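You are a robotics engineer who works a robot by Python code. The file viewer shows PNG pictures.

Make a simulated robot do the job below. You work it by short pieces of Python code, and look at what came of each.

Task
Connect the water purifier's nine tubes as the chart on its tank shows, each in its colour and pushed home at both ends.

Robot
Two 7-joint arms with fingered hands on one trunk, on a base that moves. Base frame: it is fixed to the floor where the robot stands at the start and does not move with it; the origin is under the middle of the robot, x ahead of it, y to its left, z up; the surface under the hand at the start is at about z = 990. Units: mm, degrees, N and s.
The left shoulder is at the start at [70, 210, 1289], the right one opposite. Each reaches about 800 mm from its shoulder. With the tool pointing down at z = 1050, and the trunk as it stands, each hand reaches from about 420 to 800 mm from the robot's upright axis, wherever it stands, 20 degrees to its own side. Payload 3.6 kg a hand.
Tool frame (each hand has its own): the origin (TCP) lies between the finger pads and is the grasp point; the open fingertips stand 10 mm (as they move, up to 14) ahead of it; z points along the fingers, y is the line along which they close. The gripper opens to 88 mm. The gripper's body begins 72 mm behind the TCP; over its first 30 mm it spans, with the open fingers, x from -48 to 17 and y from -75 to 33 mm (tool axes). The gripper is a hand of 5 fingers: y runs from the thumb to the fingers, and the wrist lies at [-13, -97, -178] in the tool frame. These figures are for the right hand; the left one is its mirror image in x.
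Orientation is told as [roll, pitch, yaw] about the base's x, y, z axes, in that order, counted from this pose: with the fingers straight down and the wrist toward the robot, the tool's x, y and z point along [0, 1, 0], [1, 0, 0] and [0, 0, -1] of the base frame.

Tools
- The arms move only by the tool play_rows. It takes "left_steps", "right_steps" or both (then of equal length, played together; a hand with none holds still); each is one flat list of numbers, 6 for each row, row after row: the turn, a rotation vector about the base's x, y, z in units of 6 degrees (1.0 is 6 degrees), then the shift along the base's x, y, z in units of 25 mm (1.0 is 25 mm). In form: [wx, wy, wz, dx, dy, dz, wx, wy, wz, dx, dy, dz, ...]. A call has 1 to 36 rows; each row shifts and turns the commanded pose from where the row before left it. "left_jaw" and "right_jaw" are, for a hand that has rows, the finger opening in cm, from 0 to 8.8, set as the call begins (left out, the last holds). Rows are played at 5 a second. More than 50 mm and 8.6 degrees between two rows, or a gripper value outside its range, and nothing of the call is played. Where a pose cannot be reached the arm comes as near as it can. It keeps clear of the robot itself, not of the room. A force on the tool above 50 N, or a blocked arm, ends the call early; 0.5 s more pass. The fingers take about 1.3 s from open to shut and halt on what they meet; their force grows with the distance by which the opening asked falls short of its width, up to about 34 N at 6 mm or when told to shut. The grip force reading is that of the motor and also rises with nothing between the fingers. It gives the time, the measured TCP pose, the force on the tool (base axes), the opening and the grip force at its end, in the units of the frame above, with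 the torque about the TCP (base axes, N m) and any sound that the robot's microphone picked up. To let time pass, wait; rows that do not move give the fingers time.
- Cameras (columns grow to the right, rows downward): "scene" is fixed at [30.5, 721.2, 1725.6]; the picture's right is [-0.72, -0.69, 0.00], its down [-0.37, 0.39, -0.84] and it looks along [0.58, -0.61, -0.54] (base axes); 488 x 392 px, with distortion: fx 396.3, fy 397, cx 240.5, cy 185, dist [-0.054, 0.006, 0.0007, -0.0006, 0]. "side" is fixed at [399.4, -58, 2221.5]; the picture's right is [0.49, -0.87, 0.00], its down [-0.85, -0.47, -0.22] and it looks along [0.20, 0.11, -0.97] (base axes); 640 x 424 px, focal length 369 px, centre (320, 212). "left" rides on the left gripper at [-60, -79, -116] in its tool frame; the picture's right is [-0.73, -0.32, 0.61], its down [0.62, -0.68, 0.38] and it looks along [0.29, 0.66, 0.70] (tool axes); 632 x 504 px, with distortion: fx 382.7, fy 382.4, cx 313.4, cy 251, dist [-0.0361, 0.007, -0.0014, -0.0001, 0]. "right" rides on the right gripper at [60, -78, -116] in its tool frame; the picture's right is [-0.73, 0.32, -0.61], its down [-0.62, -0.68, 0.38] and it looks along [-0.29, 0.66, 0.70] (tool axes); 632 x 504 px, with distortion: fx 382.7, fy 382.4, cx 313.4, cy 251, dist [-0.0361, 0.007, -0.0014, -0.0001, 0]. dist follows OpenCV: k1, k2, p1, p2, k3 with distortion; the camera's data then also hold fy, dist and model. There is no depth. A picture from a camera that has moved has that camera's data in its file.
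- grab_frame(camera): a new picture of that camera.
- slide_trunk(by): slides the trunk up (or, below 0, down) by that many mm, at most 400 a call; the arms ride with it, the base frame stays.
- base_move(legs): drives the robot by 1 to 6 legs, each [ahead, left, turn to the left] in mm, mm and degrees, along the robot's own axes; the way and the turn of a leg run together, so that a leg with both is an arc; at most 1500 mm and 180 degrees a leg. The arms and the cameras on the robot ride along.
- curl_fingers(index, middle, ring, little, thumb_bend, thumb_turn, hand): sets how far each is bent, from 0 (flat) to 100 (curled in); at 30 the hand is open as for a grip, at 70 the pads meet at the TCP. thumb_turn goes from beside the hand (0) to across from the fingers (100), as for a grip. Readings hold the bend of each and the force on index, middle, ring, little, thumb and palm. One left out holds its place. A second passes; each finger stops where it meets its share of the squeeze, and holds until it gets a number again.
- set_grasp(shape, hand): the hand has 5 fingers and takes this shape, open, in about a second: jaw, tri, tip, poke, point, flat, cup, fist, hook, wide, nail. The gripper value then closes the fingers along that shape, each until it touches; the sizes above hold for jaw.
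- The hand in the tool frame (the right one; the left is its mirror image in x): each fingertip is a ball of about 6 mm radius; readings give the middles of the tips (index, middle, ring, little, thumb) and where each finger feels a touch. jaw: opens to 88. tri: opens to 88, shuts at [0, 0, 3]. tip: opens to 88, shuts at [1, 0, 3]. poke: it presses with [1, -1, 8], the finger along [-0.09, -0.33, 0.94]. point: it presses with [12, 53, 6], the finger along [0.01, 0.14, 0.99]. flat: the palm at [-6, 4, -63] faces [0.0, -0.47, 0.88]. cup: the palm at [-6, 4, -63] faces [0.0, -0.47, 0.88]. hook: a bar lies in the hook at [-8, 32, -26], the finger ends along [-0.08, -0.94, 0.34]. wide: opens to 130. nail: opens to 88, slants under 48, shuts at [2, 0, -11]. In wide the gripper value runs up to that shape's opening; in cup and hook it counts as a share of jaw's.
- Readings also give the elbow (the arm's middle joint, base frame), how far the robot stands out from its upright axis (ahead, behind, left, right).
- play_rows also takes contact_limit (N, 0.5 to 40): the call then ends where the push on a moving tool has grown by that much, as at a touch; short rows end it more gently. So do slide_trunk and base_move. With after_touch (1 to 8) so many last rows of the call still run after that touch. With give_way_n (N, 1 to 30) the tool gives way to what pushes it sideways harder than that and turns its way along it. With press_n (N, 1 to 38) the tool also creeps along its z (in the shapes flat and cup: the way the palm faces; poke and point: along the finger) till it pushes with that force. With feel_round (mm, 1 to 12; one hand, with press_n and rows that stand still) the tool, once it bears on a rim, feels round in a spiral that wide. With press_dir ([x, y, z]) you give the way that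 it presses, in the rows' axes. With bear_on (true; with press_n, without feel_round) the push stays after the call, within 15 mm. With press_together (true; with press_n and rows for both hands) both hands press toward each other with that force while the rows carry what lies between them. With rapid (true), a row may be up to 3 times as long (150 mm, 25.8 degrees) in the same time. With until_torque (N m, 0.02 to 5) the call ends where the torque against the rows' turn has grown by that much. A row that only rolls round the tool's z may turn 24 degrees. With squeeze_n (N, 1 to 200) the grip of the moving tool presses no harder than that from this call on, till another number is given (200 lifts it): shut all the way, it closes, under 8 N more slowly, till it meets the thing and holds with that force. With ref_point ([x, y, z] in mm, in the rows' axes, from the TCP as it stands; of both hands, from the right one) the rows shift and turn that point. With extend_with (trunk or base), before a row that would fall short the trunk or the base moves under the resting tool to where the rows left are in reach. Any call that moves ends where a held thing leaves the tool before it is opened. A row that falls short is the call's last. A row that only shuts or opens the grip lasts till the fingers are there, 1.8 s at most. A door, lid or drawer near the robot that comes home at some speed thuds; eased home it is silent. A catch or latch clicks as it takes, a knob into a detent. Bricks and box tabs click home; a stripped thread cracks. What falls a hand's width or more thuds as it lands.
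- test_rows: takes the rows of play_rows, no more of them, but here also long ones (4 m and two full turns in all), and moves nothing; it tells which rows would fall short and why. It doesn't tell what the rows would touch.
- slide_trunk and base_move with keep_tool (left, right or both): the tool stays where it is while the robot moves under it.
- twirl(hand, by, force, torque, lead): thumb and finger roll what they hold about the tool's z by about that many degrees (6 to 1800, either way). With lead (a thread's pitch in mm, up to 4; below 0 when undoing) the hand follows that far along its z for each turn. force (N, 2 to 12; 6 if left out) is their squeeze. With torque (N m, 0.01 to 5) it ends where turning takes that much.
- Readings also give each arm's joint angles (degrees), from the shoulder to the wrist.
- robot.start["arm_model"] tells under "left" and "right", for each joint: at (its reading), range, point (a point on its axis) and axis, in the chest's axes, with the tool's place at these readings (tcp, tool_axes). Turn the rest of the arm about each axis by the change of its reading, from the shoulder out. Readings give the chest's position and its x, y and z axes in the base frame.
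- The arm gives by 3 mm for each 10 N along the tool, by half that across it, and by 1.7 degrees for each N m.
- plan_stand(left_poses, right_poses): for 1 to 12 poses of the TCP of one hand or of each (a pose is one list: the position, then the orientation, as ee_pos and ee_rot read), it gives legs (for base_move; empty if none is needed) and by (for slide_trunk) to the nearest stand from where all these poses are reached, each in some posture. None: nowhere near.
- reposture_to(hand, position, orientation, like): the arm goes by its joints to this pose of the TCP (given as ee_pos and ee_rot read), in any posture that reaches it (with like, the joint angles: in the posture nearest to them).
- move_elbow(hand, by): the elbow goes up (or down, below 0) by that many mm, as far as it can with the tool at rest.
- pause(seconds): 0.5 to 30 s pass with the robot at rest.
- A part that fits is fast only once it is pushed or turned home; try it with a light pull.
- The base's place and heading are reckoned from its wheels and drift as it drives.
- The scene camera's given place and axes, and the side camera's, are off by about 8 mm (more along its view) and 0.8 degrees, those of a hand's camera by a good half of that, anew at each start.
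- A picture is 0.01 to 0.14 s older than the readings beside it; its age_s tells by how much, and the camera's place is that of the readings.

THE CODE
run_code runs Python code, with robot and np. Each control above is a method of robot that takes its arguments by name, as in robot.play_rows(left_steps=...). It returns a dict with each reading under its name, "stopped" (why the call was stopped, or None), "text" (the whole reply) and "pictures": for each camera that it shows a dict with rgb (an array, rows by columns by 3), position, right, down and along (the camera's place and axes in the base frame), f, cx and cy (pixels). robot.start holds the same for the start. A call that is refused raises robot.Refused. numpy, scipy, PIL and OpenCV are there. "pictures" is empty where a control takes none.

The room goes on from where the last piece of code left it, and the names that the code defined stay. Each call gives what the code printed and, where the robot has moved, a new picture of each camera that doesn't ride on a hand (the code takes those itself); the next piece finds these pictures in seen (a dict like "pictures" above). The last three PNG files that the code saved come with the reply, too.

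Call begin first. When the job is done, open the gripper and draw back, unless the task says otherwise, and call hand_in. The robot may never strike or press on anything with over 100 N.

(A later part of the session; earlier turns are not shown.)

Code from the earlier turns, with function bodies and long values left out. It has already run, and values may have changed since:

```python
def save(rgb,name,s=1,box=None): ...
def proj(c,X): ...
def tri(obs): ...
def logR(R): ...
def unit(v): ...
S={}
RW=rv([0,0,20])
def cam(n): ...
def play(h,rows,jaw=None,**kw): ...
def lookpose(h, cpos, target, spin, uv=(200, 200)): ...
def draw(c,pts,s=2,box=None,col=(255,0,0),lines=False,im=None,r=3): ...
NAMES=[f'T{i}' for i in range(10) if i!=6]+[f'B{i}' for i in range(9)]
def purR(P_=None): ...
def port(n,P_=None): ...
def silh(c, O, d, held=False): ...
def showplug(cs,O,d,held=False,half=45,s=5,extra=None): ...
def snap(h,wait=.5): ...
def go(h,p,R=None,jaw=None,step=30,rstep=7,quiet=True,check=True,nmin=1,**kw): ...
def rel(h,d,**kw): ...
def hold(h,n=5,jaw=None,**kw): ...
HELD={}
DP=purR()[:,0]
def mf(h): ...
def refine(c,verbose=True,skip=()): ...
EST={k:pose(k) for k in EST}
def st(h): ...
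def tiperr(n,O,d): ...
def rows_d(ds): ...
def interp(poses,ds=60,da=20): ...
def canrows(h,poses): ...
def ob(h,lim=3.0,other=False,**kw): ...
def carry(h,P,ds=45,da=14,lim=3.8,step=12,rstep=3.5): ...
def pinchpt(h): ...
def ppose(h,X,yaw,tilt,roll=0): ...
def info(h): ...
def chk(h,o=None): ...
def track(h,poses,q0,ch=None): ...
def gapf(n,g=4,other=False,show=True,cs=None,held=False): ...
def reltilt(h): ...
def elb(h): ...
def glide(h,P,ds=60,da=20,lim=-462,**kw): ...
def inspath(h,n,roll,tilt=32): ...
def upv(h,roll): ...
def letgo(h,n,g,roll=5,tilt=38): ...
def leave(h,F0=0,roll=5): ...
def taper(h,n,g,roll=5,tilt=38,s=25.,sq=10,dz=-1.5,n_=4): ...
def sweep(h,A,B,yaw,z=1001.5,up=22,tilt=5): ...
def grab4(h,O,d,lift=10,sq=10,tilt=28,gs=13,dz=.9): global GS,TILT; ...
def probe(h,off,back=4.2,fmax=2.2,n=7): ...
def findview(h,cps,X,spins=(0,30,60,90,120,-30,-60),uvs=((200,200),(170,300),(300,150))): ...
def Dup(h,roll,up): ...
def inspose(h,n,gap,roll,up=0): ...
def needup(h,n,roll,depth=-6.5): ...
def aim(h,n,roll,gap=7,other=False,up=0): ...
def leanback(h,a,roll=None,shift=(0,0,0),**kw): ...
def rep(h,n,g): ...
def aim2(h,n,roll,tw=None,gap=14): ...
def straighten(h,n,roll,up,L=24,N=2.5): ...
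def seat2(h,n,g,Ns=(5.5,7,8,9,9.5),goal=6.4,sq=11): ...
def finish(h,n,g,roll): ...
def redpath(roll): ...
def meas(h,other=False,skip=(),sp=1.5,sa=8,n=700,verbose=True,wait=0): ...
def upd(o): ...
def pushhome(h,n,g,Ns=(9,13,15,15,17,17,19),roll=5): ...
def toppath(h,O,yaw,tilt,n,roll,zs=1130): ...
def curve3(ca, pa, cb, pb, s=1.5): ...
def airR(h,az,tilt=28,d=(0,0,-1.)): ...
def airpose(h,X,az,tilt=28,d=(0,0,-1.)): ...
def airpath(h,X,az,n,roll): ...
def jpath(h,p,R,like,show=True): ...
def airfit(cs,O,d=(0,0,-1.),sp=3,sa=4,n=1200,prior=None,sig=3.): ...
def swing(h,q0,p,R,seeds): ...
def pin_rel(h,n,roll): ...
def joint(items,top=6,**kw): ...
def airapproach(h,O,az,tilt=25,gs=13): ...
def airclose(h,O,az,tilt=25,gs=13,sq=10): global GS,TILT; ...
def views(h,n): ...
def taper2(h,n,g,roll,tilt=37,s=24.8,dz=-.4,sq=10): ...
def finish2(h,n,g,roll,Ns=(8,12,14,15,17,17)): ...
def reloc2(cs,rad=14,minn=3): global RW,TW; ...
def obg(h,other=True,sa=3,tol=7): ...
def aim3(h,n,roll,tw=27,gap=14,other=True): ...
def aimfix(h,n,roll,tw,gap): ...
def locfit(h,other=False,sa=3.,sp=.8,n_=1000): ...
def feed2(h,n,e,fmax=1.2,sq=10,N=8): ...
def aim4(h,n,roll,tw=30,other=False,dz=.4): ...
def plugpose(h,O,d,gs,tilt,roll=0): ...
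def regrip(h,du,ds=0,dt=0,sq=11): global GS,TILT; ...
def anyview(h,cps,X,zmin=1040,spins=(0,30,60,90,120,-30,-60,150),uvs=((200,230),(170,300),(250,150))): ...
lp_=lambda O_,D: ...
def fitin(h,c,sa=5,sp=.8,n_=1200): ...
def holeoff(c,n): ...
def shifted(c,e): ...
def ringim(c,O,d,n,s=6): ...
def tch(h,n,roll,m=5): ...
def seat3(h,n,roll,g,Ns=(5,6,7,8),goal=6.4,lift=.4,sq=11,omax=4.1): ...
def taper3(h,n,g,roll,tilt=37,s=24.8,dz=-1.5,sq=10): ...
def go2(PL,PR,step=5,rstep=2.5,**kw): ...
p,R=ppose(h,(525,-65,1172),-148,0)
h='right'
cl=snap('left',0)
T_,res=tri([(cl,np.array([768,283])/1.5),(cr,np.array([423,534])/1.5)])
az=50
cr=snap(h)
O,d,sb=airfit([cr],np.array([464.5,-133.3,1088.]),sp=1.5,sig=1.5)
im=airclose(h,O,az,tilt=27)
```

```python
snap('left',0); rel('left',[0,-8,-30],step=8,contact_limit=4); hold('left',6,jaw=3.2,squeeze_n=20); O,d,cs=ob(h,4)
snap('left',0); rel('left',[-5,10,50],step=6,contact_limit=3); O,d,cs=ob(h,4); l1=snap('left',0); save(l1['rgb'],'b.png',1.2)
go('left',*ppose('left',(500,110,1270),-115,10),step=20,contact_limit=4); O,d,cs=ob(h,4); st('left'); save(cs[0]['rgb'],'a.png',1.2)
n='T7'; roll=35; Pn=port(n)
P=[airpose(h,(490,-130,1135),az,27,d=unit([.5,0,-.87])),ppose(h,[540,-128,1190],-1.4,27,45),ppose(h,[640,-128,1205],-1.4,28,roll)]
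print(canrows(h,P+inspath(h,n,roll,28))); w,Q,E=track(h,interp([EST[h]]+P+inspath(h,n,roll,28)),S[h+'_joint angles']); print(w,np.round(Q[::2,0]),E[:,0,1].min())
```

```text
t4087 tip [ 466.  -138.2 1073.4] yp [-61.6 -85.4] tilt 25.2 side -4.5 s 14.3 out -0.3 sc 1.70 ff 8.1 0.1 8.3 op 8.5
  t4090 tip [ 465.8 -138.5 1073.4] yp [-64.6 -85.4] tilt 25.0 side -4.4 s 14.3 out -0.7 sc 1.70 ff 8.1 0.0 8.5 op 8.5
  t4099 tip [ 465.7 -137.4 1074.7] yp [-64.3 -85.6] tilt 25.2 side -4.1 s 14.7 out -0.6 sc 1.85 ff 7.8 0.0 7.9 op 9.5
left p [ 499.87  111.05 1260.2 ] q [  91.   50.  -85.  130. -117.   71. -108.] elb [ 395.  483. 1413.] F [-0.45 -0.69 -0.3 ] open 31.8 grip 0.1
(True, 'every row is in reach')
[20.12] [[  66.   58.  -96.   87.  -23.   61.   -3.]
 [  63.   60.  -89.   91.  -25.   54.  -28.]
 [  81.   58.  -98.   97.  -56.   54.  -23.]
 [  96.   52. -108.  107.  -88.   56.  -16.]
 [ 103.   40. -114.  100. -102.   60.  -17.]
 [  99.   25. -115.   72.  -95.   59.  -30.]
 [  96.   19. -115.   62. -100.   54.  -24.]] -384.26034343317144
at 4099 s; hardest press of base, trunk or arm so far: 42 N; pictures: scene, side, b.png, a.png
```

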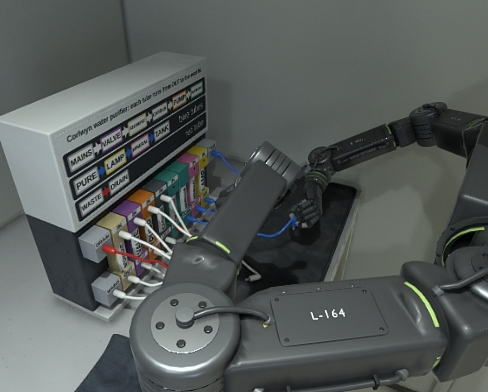

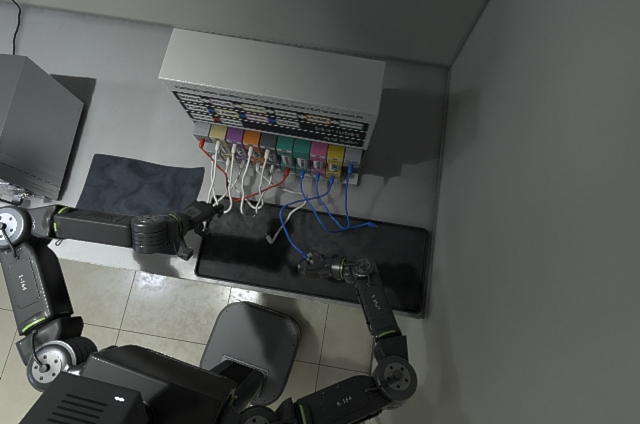

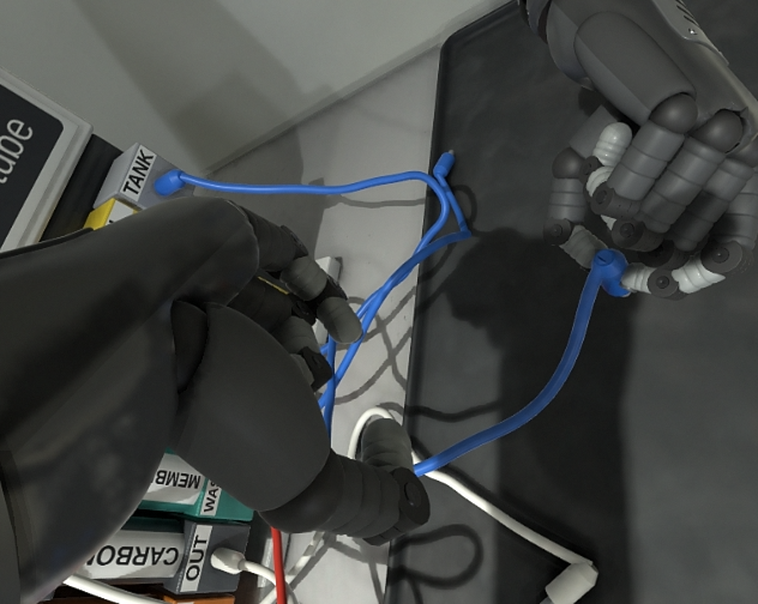

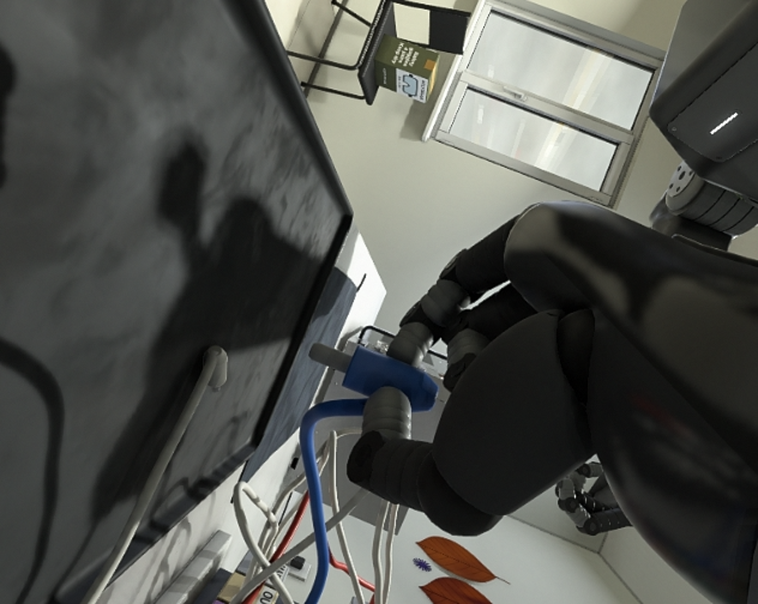

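```python
ims=[]; O,d,cs=carry(h,P,ds=40,da=15,lim=4); st(h); save(cs[0]['rgb'],'b.png',1.4)
```

```text
t4100 tip [ 479.7 -134.1 1085. ] yp [-22.2 -79.1] tilt 24.2 side -2.6 s 14.9 out 0.7 sc 1.88 ff 7.7 0.0 7.7 op 9.5
  t4101 tip [ 492.2 -135.2 1099.2] yp [-11.8 -68.5] tilt 24.7 side -3.3 s 14.8 out 0.1 sc 1.84 ff 7.7 0.0 7.8 op 9.5
  t4102 tip [ 504.8 -138.3 1113.4] yp [-17.  -52.7] tilt 21.9 side -11.1 s 15.3 out -2.6 sc 1.71 ff 8.1 0.0 8.1 op 9.1
  t4104 tip [ 513.6 -137.5 1122.8] yp [-14.9 -49.6] tilt 24.4 side -3.4 s 15.2 out 0.2 sc 1.66 ff 7.8 0.0 8.0 op 8.8
  t4105 tip [ 528.  -141.1 1136. ] yp [-26.6 -36. ] tilt 16.8 side -7.7 s 15.3 out 0.6 sc 1.54 ff 7.7 0.0 8.2 op 8.8
  t4106 tip [ 536.4 -142.5 1147.5] yp [-26.6 -24.5] tilt 14.6 side -7.8 s 15.4 out 1.1 sc 1.47 ff 7.4 0.1 8.2 op 8.8
  t4108 tip [ 544.2 -139.1 1159.7] yp [-19.2 -17.7] tilt 19.3 side -5.5 s 15.2 out 0.3 sc 1.67 ff 7.3 0.0 8.1 op 8.8
  t4110 tip [ 552.6 -138.4 1172.4] yp [-15.4  -8.2] tilt 19.4 side -4.8 s 15.0 out 0.9 sc 1.78 ff 7.0 0.0 8.0 op 8.7
  t4111 tip [ 561.9 -131.2 1181.6] yp [-8.8 -4.2] tilt 23.1 side -1.6 s 15.4 out 0.5 sc 2.12 ff 7.1 0.0 8.0 op 8.7
  t4113 tip [ 567.8 -127.2 1193.6] yp [-2.5  3.7] tilt 23.5 side -1.8 s 15.0 out 1.3 sc 1.86 ff 8.0 0.1 8.0 op 8.6
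  t4114 tip [ 598.5 -129.3 1200.3] yp [-4.3 10.5] tilt 17.6 side -4.8 s 15.1 out 1.8 sc 1.77 ff 8.0 0.0 7.9 op 8.4
  t4115 tip [ 634.7 -127.7 1205.6] yp [-3.9 12.5] tilt 16.2 side -5.7 s 15.2 out 1.5 sc 1.88 ff 8.0 0.0 7.9 op 8.3
  t4116 tip [ 667.3 -128.  1210. ] yp [-4.4 10.1] tilt 18.0 side -3.2 s 14.9 out 2.6 sc 1.54 ff 7.9 0.0 7.9 op 8.3
right p [ 643.47 -122.42 1197.1 ] q [  96.   34. -104.   87. -105.   68.  -24.] elb [ 312. -296. 1427.] F [0.57 0.12 0.4 ] open 8.3 grip 10.3
at 4117 s; hardest press of base, trunk or arm so far: 42 N; pictures: scene, side, b.png
```

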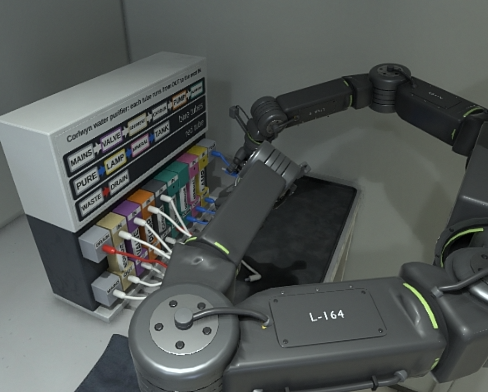

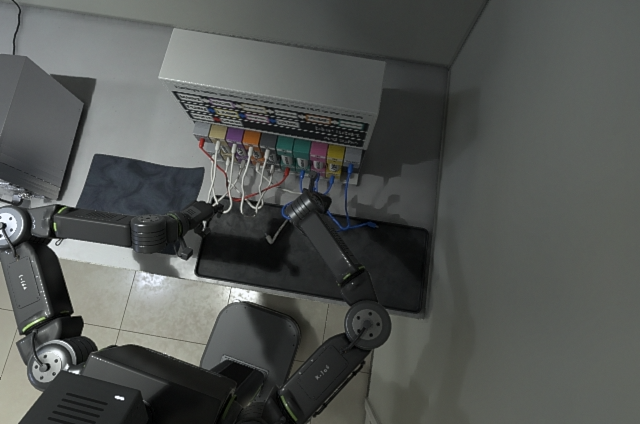

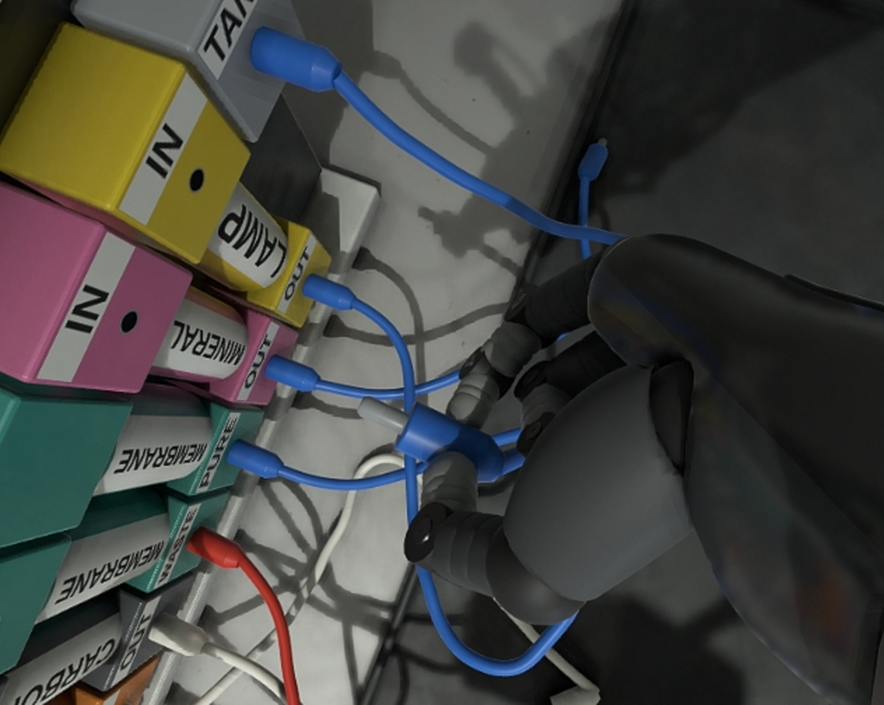

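```python
p,R=findview('left',[(580,130,1310),(550,130,1310),(520,150,1310)],(725,-130,1195),uvs=((200,200),(170,250),(250,150),(300,150),(450,200)))
pts=p+np.array([[0,0,5],[0,55,-10],[0,-57,-20],[48,40,-20]])@R.T; print(np.round(pts))
assert pts[:,2].min()>1205 or pts[:,0].max()<560
glide('left',[(p,R)]); st('left'); cl=snap('left'); cr=snap('right',0); reloc2([cl,cr]); cl=snap('left'); cr=snap('right',0); reloc2([cl,cr])
save(draw(cl,np.array([port(k) for k in NAMES]),1.5,None,(0,255,0)),'b.png')
ims=[]; O,d,cs=locfit(h,other=True,sa=5,sp=1.,n_=1500); save(showplug(cs,O,d,True),'a.png')
```

```text
view (580, 130, 1310) (200, 200) 60 [ 614.   25. 1206.]
[[ 614.   20. 1205.]
 [ 667.   30. 1188.]
 [ 565.   49. 1230.]
 [ 639.   52. 1151.]]
Traceback (most recent call last):
  File "code520", line 4, in <module>
    assert pts[:,2].min()>1205 or pts[:,0].max()<560
           ^^^^^^^^^^^^^^^^^^^^^^^^^^^^^^^^^^^^^^^^^
AssertionError
at 4117 s; hardest press of base, trunk or arm so far: 42 N; pictures: scene, side
```

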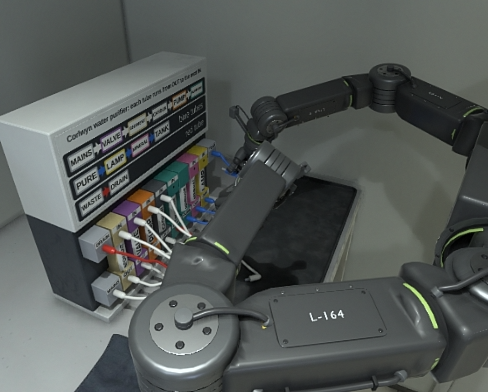

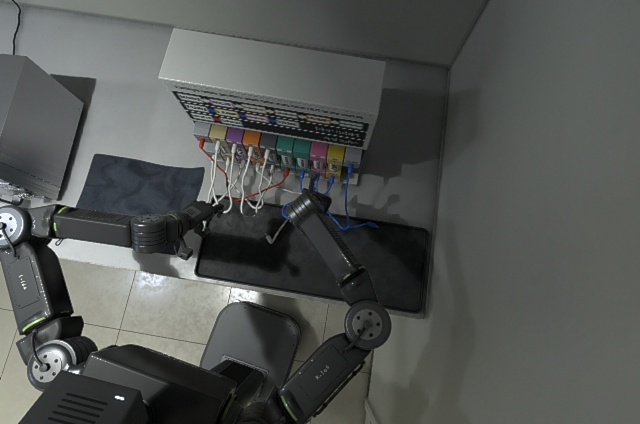

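```python
def sideview(cps,X,vmin=-10,spins=range(-180,180,20),uvs=((200,200),(120,250),(300,130),(450,200),(520,300),(520,120))):
    out=[]; q0=S['left_joint angles']
    for ci,cp in enumerate(cps):
        for uv in uvs:
            for spin in spins:
                p,R=lookpose('left',np.array(cp,float),np.array(X,float),spin,uv=uv)
                pts=p+np.array([[0,0,5],[0,60,-10],[0,-57,-20],[48,45,-20],[48,-40,-70],[-60,-79,-116],[0,55,-80]])@R.T
                if ((pts[:,2]<1225)&(pts[:,0]>555)).any() or pts[:,0].max()>690 or pts[:,1].min()<vmin or pts[:,2].min()<1080: continue
                out.append((ci*25+np.linalg.norm(logR(R@EST['left'][1].T)),cp,uv,spin,p,R))
    out.sort(key=lambda x:x[0])
    for _,cp,uv,spin,p,R in out[:25]:
        w,Q,E=track('left',interp([EST['left'],(p,R)]),q0)
        if w[0]>3 and canrows('left',[(p,R)])[0]: print('view',cp,uv,spin,np.round(p),w); return p,R
    raise RuntimeError('no view')
p,R=sideview([(530,90,1250),(500,90,1270),(540,130,1320)],(725,-130,1195),vmin=-15)
glide('left',[(p,R)]); st('left'); cl=snap('left'); cr=snap('right',0); reloc2([cl,cr]); cl=snap('left'); cr=snap('right',0); reloc2([cl,cr])
save(draw(cl,np.array([port(k) for k in NAMES]),1.5,None,(0,255,0)),'b.png')
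ims=[]; O,d,cs=locfit(h,other=True,sa=5,sp=1.,n_=1500); save(showplug(cs,O,d,True),'a.png')
```

```text
view (500, 90, 1270) (300, 130) -80 [ 642.   52. 1230.] [12.46]
left p [ 642.71   53.66 1228.4 ] q [  91.   36. -100.  108. -150.   48. -147.] elb [ 429.  416. 1404.] F [ 0.37 -0.45 -0.8 ] open 31.8 grip 0.0
reloc2 [['T5', 'T7', 'T8'], ['T7', 'T8']] [ 0.11 -3.92 -0.12  0.12 -0.49  0.9  -0.03 -0.02 -0.   -0.12  0.46 -0.29  0.01  0.01 -0.  ] res 0.08
reloc2 [['T5', 'T7', 'T8'], ['T7', 'T8']] [-0.05 -0.07  0.01  0.12 -0.44  0.91 -0.03 -0.02 -0.   -0.12  0.44 -0.29  0.01  0.01 -0.  ] res 0.08
  loc tilt 17.2 side -3.9 sc 1.75 tip [-82.03  -5.5   19.59]
at 4123 s; hardest press of base, trunk or arm so far: 42 N; pictures: scene, side, b.png, a.png
```

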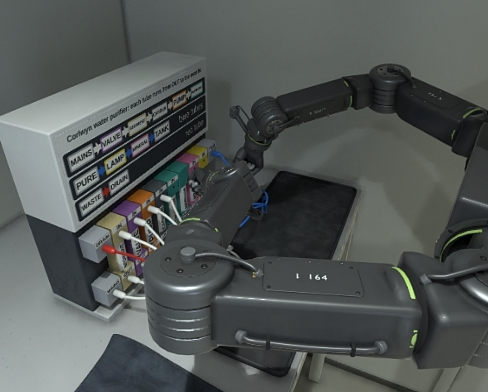

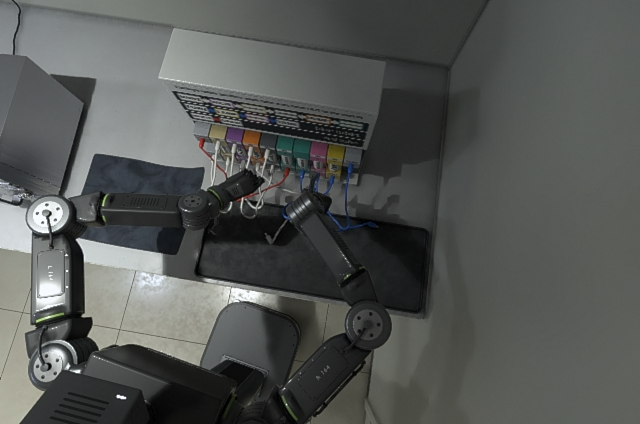

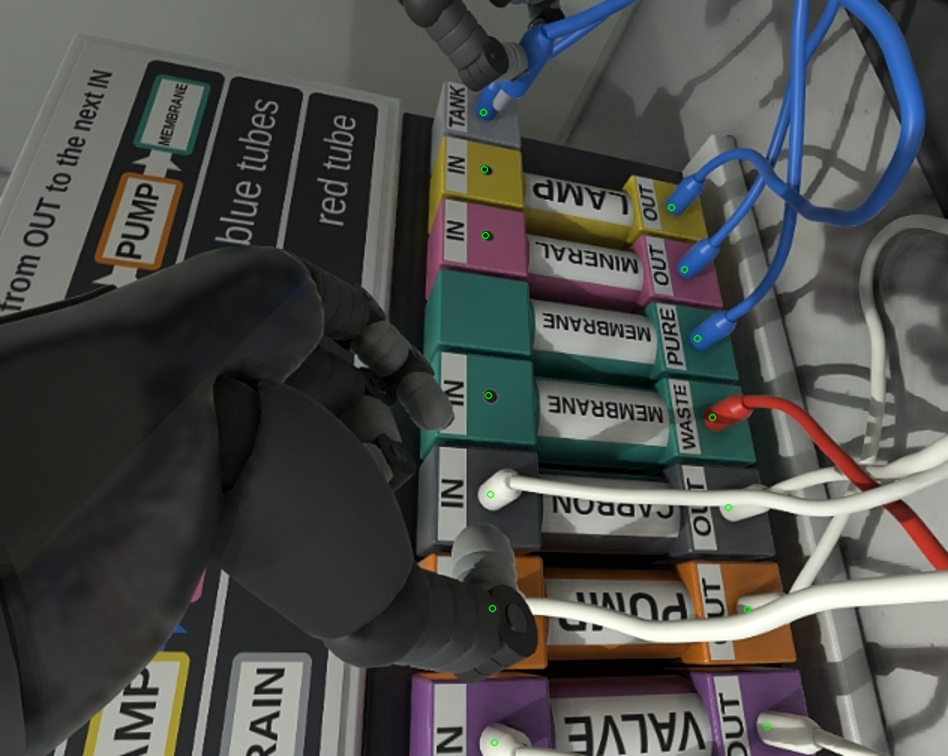

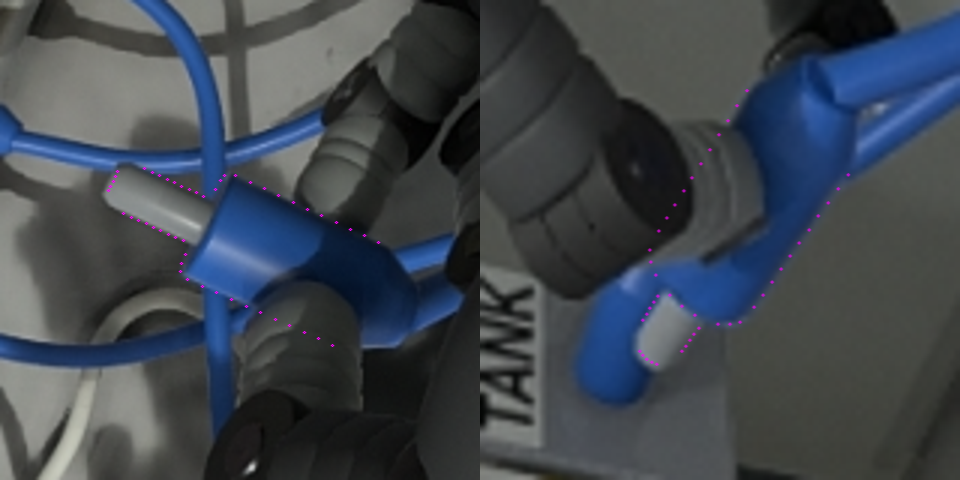

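```python
p,R=inspose(h,n,60,roll,max(0,27-reltilt(h))); go(h,p,R,step=10,rstep=3); O,d,cs=locfit(h,other=True,sa=5,sp=1.,n_=1500)
e,up=aim4(h,n,roll,tw=27,other=True); print(e,up); info(h); st(h)
```

```text
loc tilt 17.4 side -4.9 sc 1.78 tip [-60.12   0.44  -0.26]
  loc tilt 19.1 side -4.0 sc 1.79 tip [-32.9   -0.8   -1.89]
  loc tilt 19.1 side -7.1 sc 1.71 tip [-18.99   1.53   0.7 ]
[ 0.3  0.  -0.2]
  loc tilt 19.0 side -6.4 sc 1.78 tip [-6.53  0.49  0.68]
  loc tilt 19.1 side -6.4 sc 1.78 tip [-6.53  0.54  0.82]
  loc tilt 19.3 side -6.2 sc 1.77 tip [-6.53  0.48  0.75]
up 7.8 side 2.2 cam -25
[-6.53  0.5   0.35] 7.758442876071871
   bend [74.0, 100.0] [50.0, 100.0] I [4.2, 8.4, -10.4] M [-6.8, -1.8, -49.1] T [1.1, -12.1, -12.3] ff [8.9, 0.1, 8.3] touch [[2.3, 5.1, -9.1], [1.7, -8.1, -8.9]]
right p [ 718.75 -124.25 1180.7 ] q [  91.   18. -101.   54.  -98.   68.  -39.] elb [ 355. -229. 1403.] F [-0.45 -0.37 -0.1 ] open 7.1 grip 10.0
at 4132 s; hardest press of base, trunk or arm so far: 42 N; pictures: scene, side, a.png
```

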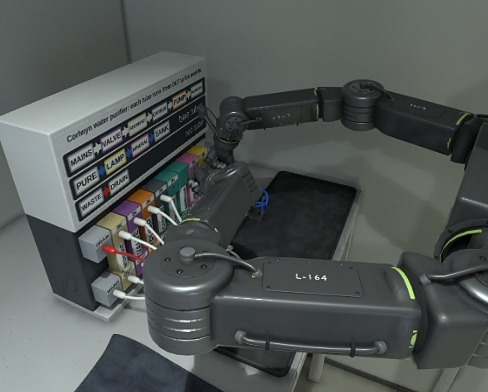

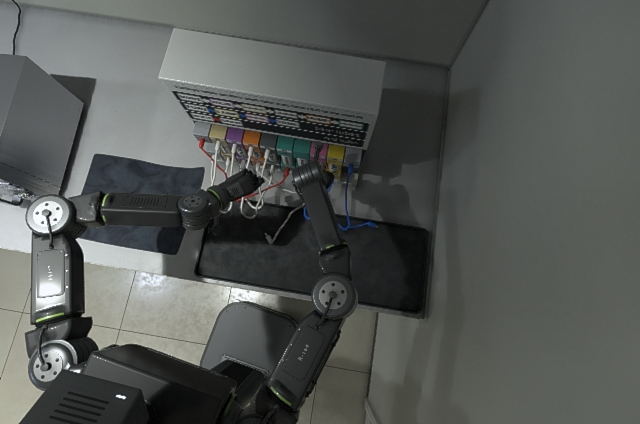

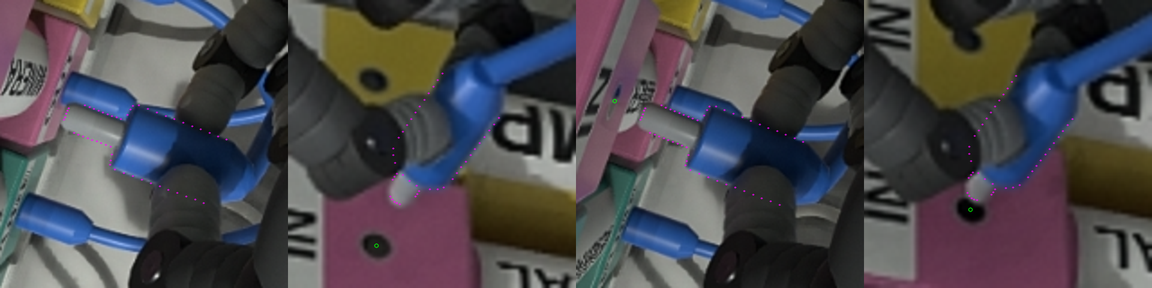

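```python
c=snap(h); refine(c,True); c2=snap('left',0); refine(c2,True)
u=np.round(proj(c2,port(n))[0]).astype(int); box=(u[0]-25,u[1]-40,u[0]+35,u[1]+20)
th=np.linspace(0,2*np.pi,24,endpoint=False); Rp=purR(); ring=port(n)+4.4*(np.cos(th)[:,None]*Rp[:,1]+np.sin(th)[:,None]*Rp[:,2])
O=c['tp']+c['tR']@HELD[h][0]; d=c['tR']@HELD[h][1]; print(tiperr(n,O,d))
im2=draw(c2,silh(c2,O,d,True)[0],10,box,(255,0,255),r=1); im2=draw(c2,ring,10,box,(0,255,0),im=im2,r=1)
save(np.hstack([ringim(c,O,d,n),im2]),'b.png')
```

```text
refine ['T7', 'T8'] [-0.08  1.02  0.08  0.01  0.   -0.  ] res 0.69
refine ['T5', 'T7'] [ 0.23 -0.53  0.93 -0.02 -0.02 -0.  ] res 0.08
[-6.52  0.48  0.73]
at 4132 s; hardest press of base, trunk or arm so far: 42 N; pictures: scene, side, b.png
```

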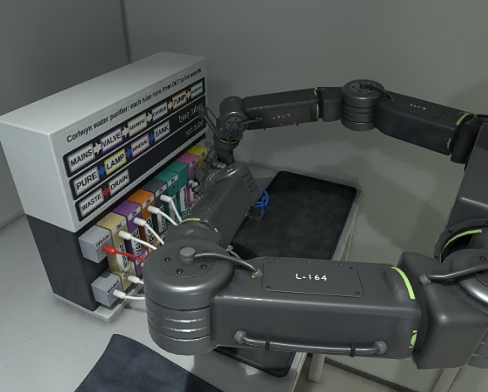

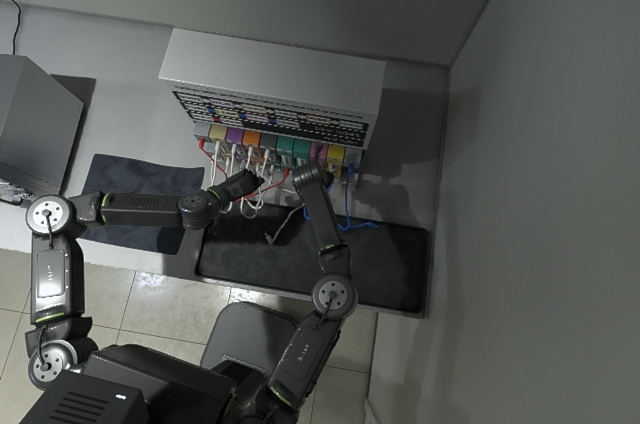

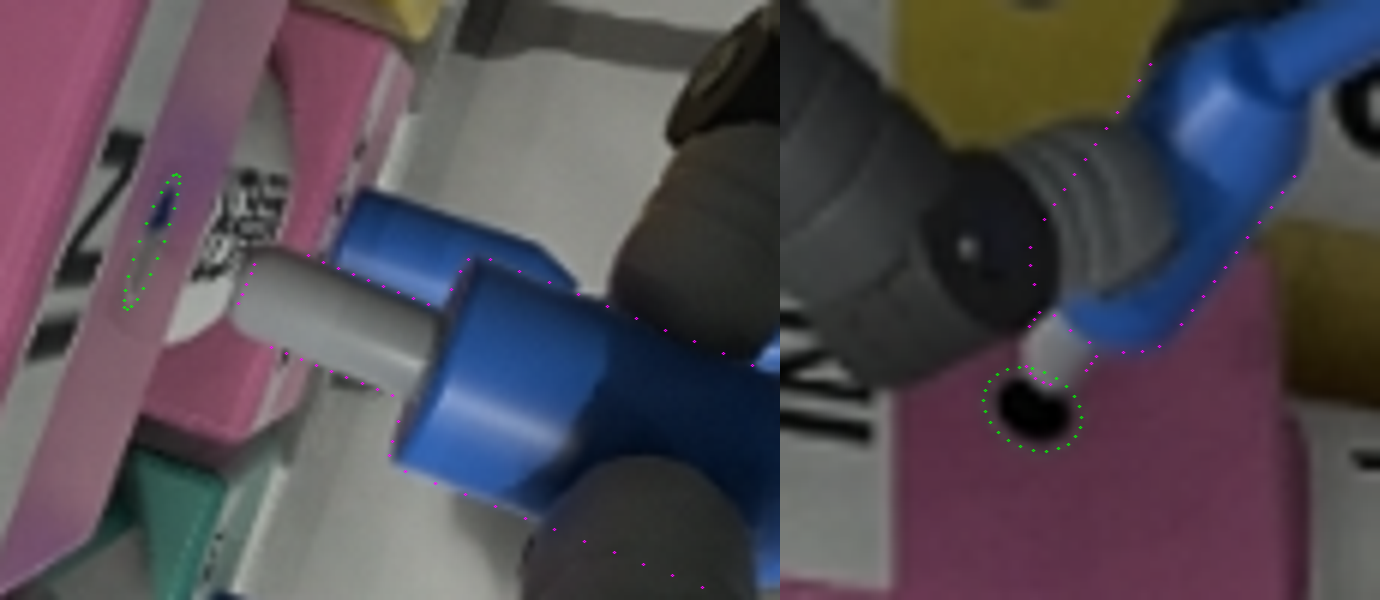

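```python
adv=feed2(h,n,np.array([-6.5,.35,.4])); U=upv(h,roll); t,b=tch(h,n,roll,4); views(h,n); g=rep(h,n,9)
```

```text
adv -2.0 [ 0.5  0.1 -0.2]
   adv -1.0 [-0.  -0.   0.4]
   adv 0.0 [-0. -0. -0.]
   adv 1.0 [-0.1 -0.   0. ]
   adv 2.0 [-0.2  0.2  0.4]
   adv 3.0 [-1.7  0.8  0.2]
   touch [-24.   -1.2  -2.3] w 12.4 balls [-24.4   0.7  -1.9] F [-1.6 -0.4 -1.2] op 6.5
   gap 9.7 [-2.5  2.2] sc 1.68 s 14.7 ff 8.3 7.8
     pinch [-24.4  -2.   -0.5] F [-1.6 -0.4 -1.2] dff 0.5 cam -16
at 4143 s; hardest press of base, trunk or arm so far: 42 N; pictures: scene, side, b.png
```

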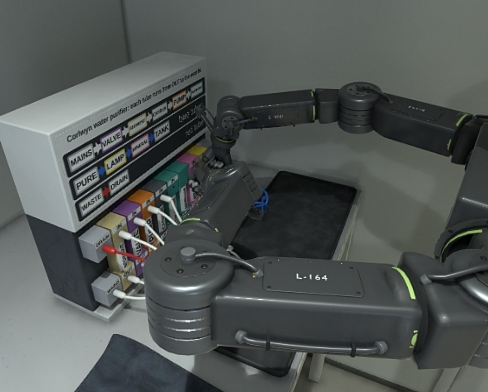

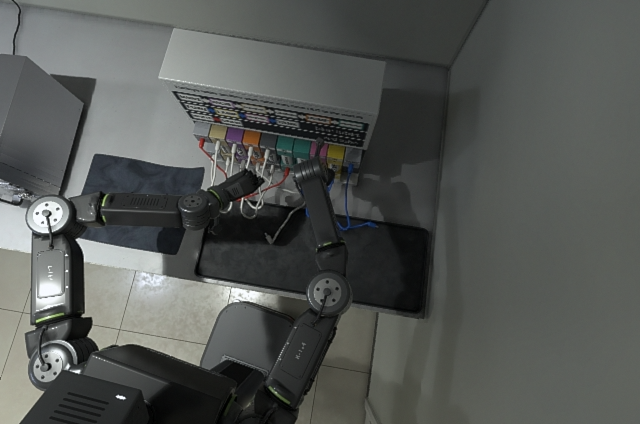

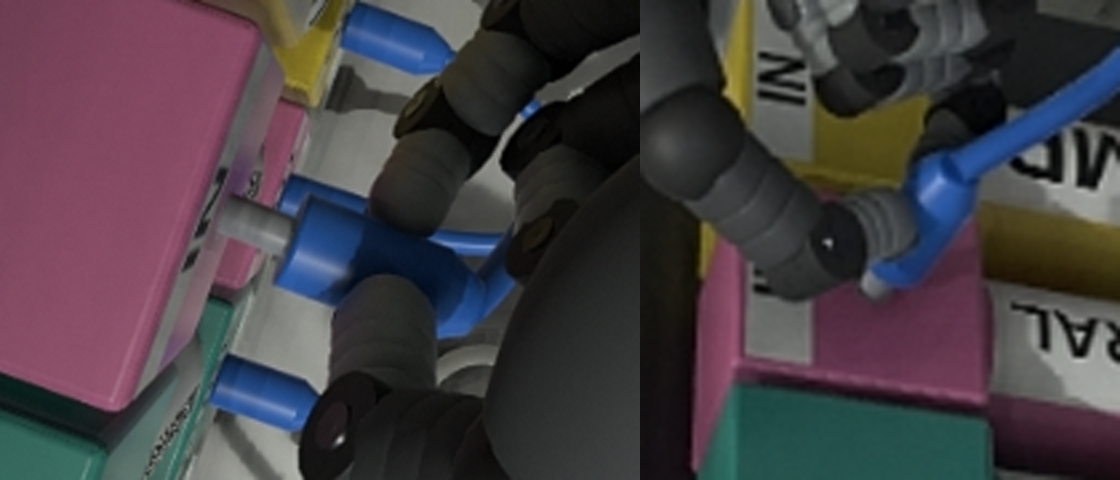

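```python
Y=np.cross(U,DP); dv=U*(-t[1]+.6)+Y*(-t[2]*.7); m=5
o=play(h,rows_d([dv/m]*m)+[[0]*6]*4,press_n=2.7,press_dir=[float(x) for x in RW@DP]); chk(h,o); t,b=tch(h,n,roll,4); g=rep(h,n,g)
g=seat3(h,n,roll,g,Ns=(4.5,5.5,6.5),lift=float(np.clip(.5-t[1],-.6,.8))); views(h,n)
```

```text
touch [-23.1   0.4  -0.7] w 13.2 balls [-23.7   2.5   0.4] F [-2.  -0.9 -1.7] op 6.7
   gap 9.1 [-3.6  2.4] sc 1.74 s 14.6 ff 9.0 7.5
     pinch [-23.7  -1.1   2.3] F [-2.  -0.9 -1.7] dff 1.5 cam -15
   wig adv 0.6 F [-3.6 -0.9 -1.2] []
   touch [-21.4   1.4  -0.4] w 12.1 balls [-22.6   4.9  -0. ] F [-4.7 -0.9 -0.9] op 7.7
   gap 8.3 [-2.9  4.4] sc 1.68 s 14.2 ff 10.5 8.6
     pinch [-22.6  -2.9   4. ] F [-4.7 -0.9 -0.9] dff 1.9 cam -14
   wig adv 1.4 F [-5.1 -1.5 -0.6] []
   touch [-18.4   0.7  -0.5] w 12.8 balls [-19.7   4.2  -1.1] F [-5.6 -1.9 -0.6] op 8.2
   gap 5.9 [-4.3  2.5] sc 1.69 s 13.9 ff 10.9 8.9
     pinch [-19.7  -3.3   2.8] F [-5.6 -1.9 -0.6] dff 2.0 cam -12
at 4156 s; hardest press of base, trunk or arm so far: 42 N; pictures: scene, side, b.png
```

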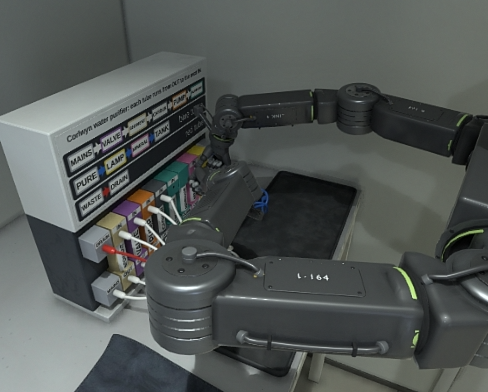

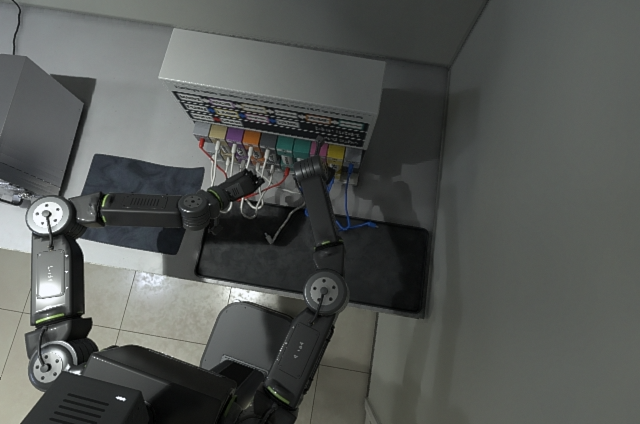

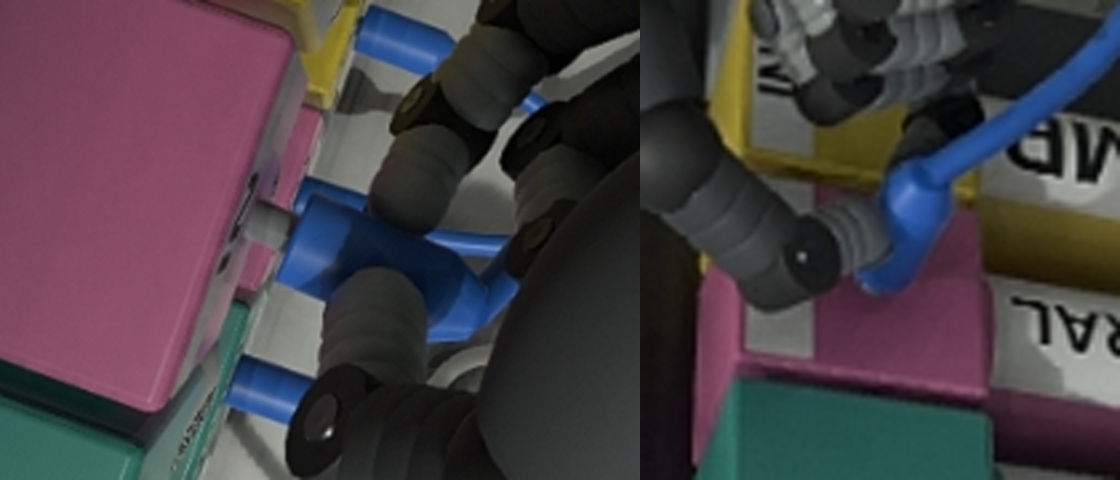

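```python
g=letgo(h,n,g,roll); assert g<8
F0,t,b=taper3(h,n,g,roll,dz=-1.0); g=gapf(n,g,held=True); views(h,n)
```

```text
gap 6.0 [-3.3  2.9] sc 1.90 s 32.3 ff 0.1 0.0
   touch [-27.1  -2.    0.8] w 12.0 balls [-32.2  -0.2   0.9] F [-1.8 -0.9 -0.4] op 5.5
   off 1.8 [9.3, 0.0, 0.0, 0.0, 8.7] [-1.9 -0.9 -0.2]
   touch [-28.5  -2.5   0.6] w 11.1 balls [-32.6  -1.8   1.1] F [-1.4 -0.4  0.2] op 3.7
   off 0.7 [8.0, 0.1, 0.0, 0.1, 7.8] [-1.4 -0.4  0. ]
   gap 6.1 [-3.2 -0.6] sc 1.92 s 26.6 ff 8.0 7.8
at 4178 s; hardest press of base, trunk or arm so far: 42 N; pictures: scene, side, b.png
```

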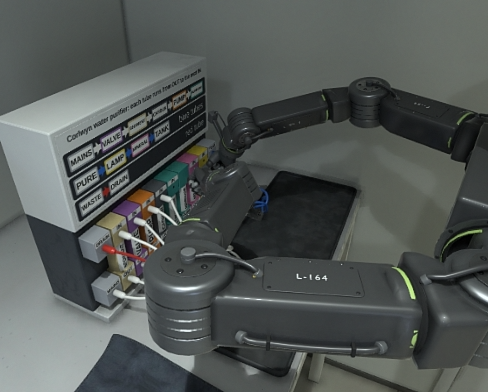

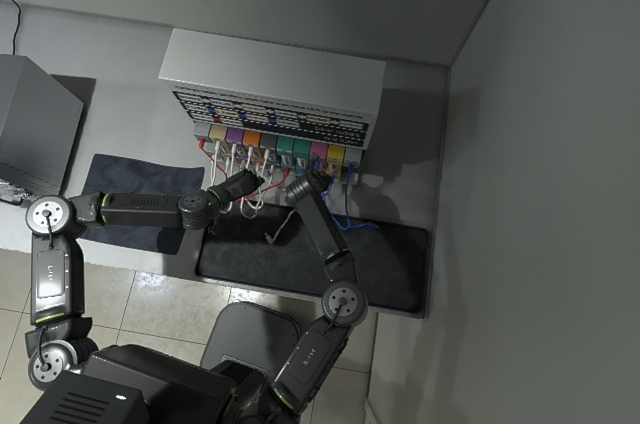

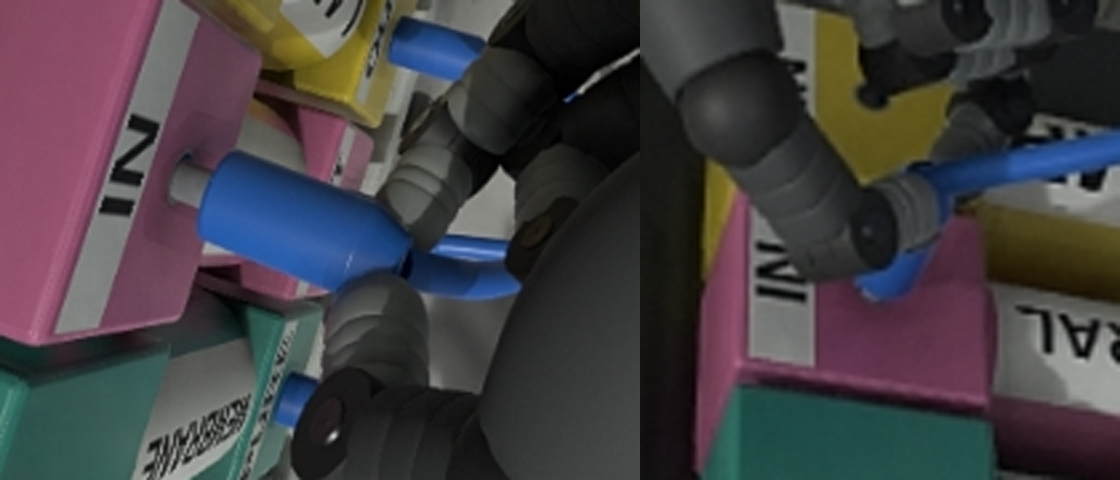

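```python
o=play(h,rows_d([U*.5-Y*.15]*4)+[[0]*6]*3,press_n=4,press_dir=[float(x) for x in RW@DP]); chk(h,o); t,b=tch(h,n,roll,3)
g,ok=pushhome(h,n,g,Ns=(8,12,14,15,17)); t,b=tch(h,n,roll,3)
if ok: leave(h,F0,roll); g=gapf(n,0.)
views(h,n)
```

```text
touch [-28.3  -0.8   1.3] w 12.0 balls [-32.3  -0.1   1.4] F [-4.9  0.2 -0.3] op 3.8
   wig adv 1.2 F [-7.3 -0.8 -0.8] []
   gap 4.5 [ 0.6 -1.2] sc 1.79 s 26.1 ff 13.4 9.4
   wig adv 2.0 F [-11.3  -1.2  -1.7] []
   gap 2.9 [-0.3  3.1] sc 1.74 s 26.5 ff 16.0 9.9
HEARD snap
   wig adv 3.3 F [-11.9  -1.   -2.7] []
   gap 0.7 [ 0.6 -0.8] sc 1.79 s 25.9 ff 17.3 9.7
HOME T7 gap 0.7
   touch [-22.8   0.4  -0.7] w 11.0 balls [-25.7  -0.3   0.1] F [-11.8  -1.2  -2.9] op 3.7
   gap 0.7 [-0.2  1.4] sc 1.94 s 38.6 ff 0.0 0.0
at 4197 s; hardest press of base, trunk or arm so far: 42 N; pictures: scene, side, b.png
```

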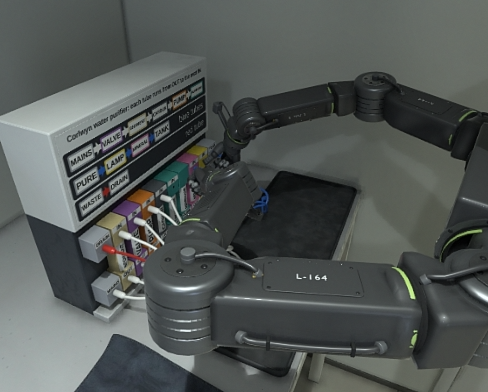

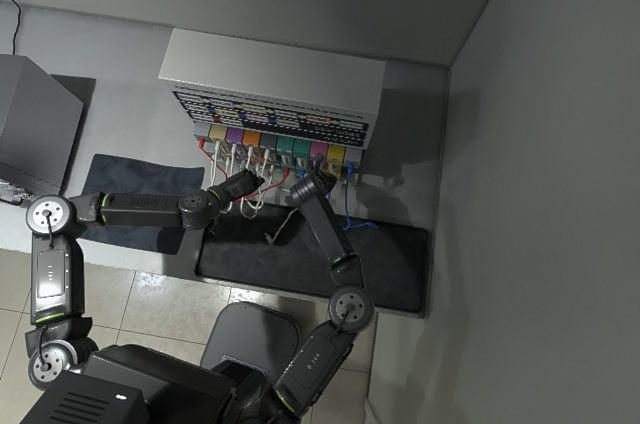

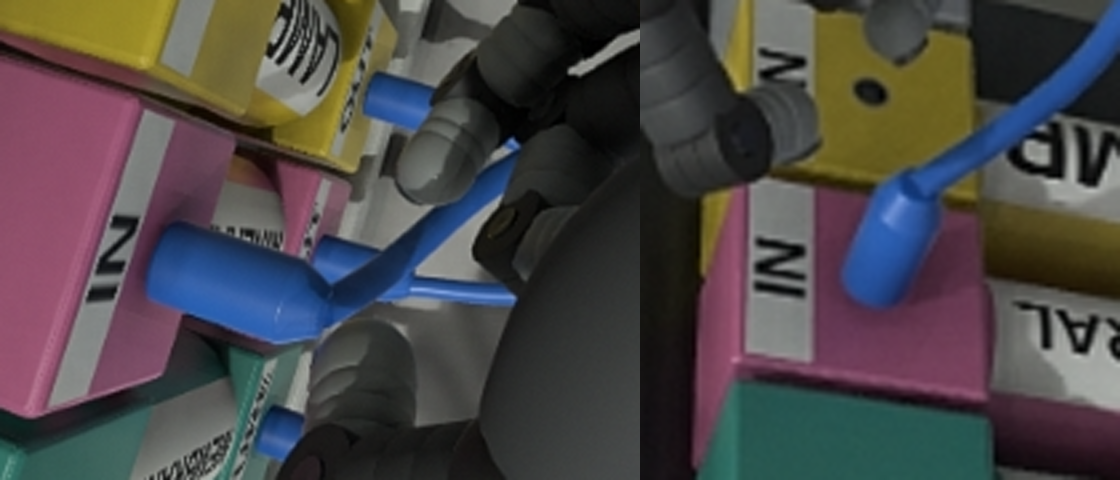

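```python
rel(h,[-35,0,25],step=10,contact_limit=5)
pl,Rl=EST['left']; go('left',pl+[-90,70,50],Rl,step=25); st('left')
p,R=ppose(h,[560,-190,1230],5,30,42); glide(h,[(p,R)]); st(h); c1=snap(h); save(c1['rgb'],'a.png',1.6)
cs_,cd_=cam('scene'),cam('side'); save(snap('left',0)['rgb'],'b.png',1.5)
```

```text
left p [ 552.66  118.47 1279.2 ] q [  98.   53.  -97.  134. -145.   58. -147.] elb [ 386.  492. 1427.] F [ 0.36 -0.77  0.8 ] open 31.8 grip 0.1
right p [ 563.98 -183.61 1221.7 ] q [  98.   56. -101.  106. -101.   65.  -32.] elb [ 222. -381. 1423.] F [-0.32  0.01  0.  ] open 23.5 grip 0.1
at 4205 s; hardest press of base, trunk or arm so far: 42 N; pictures: scene, side, a.png, b.png
```

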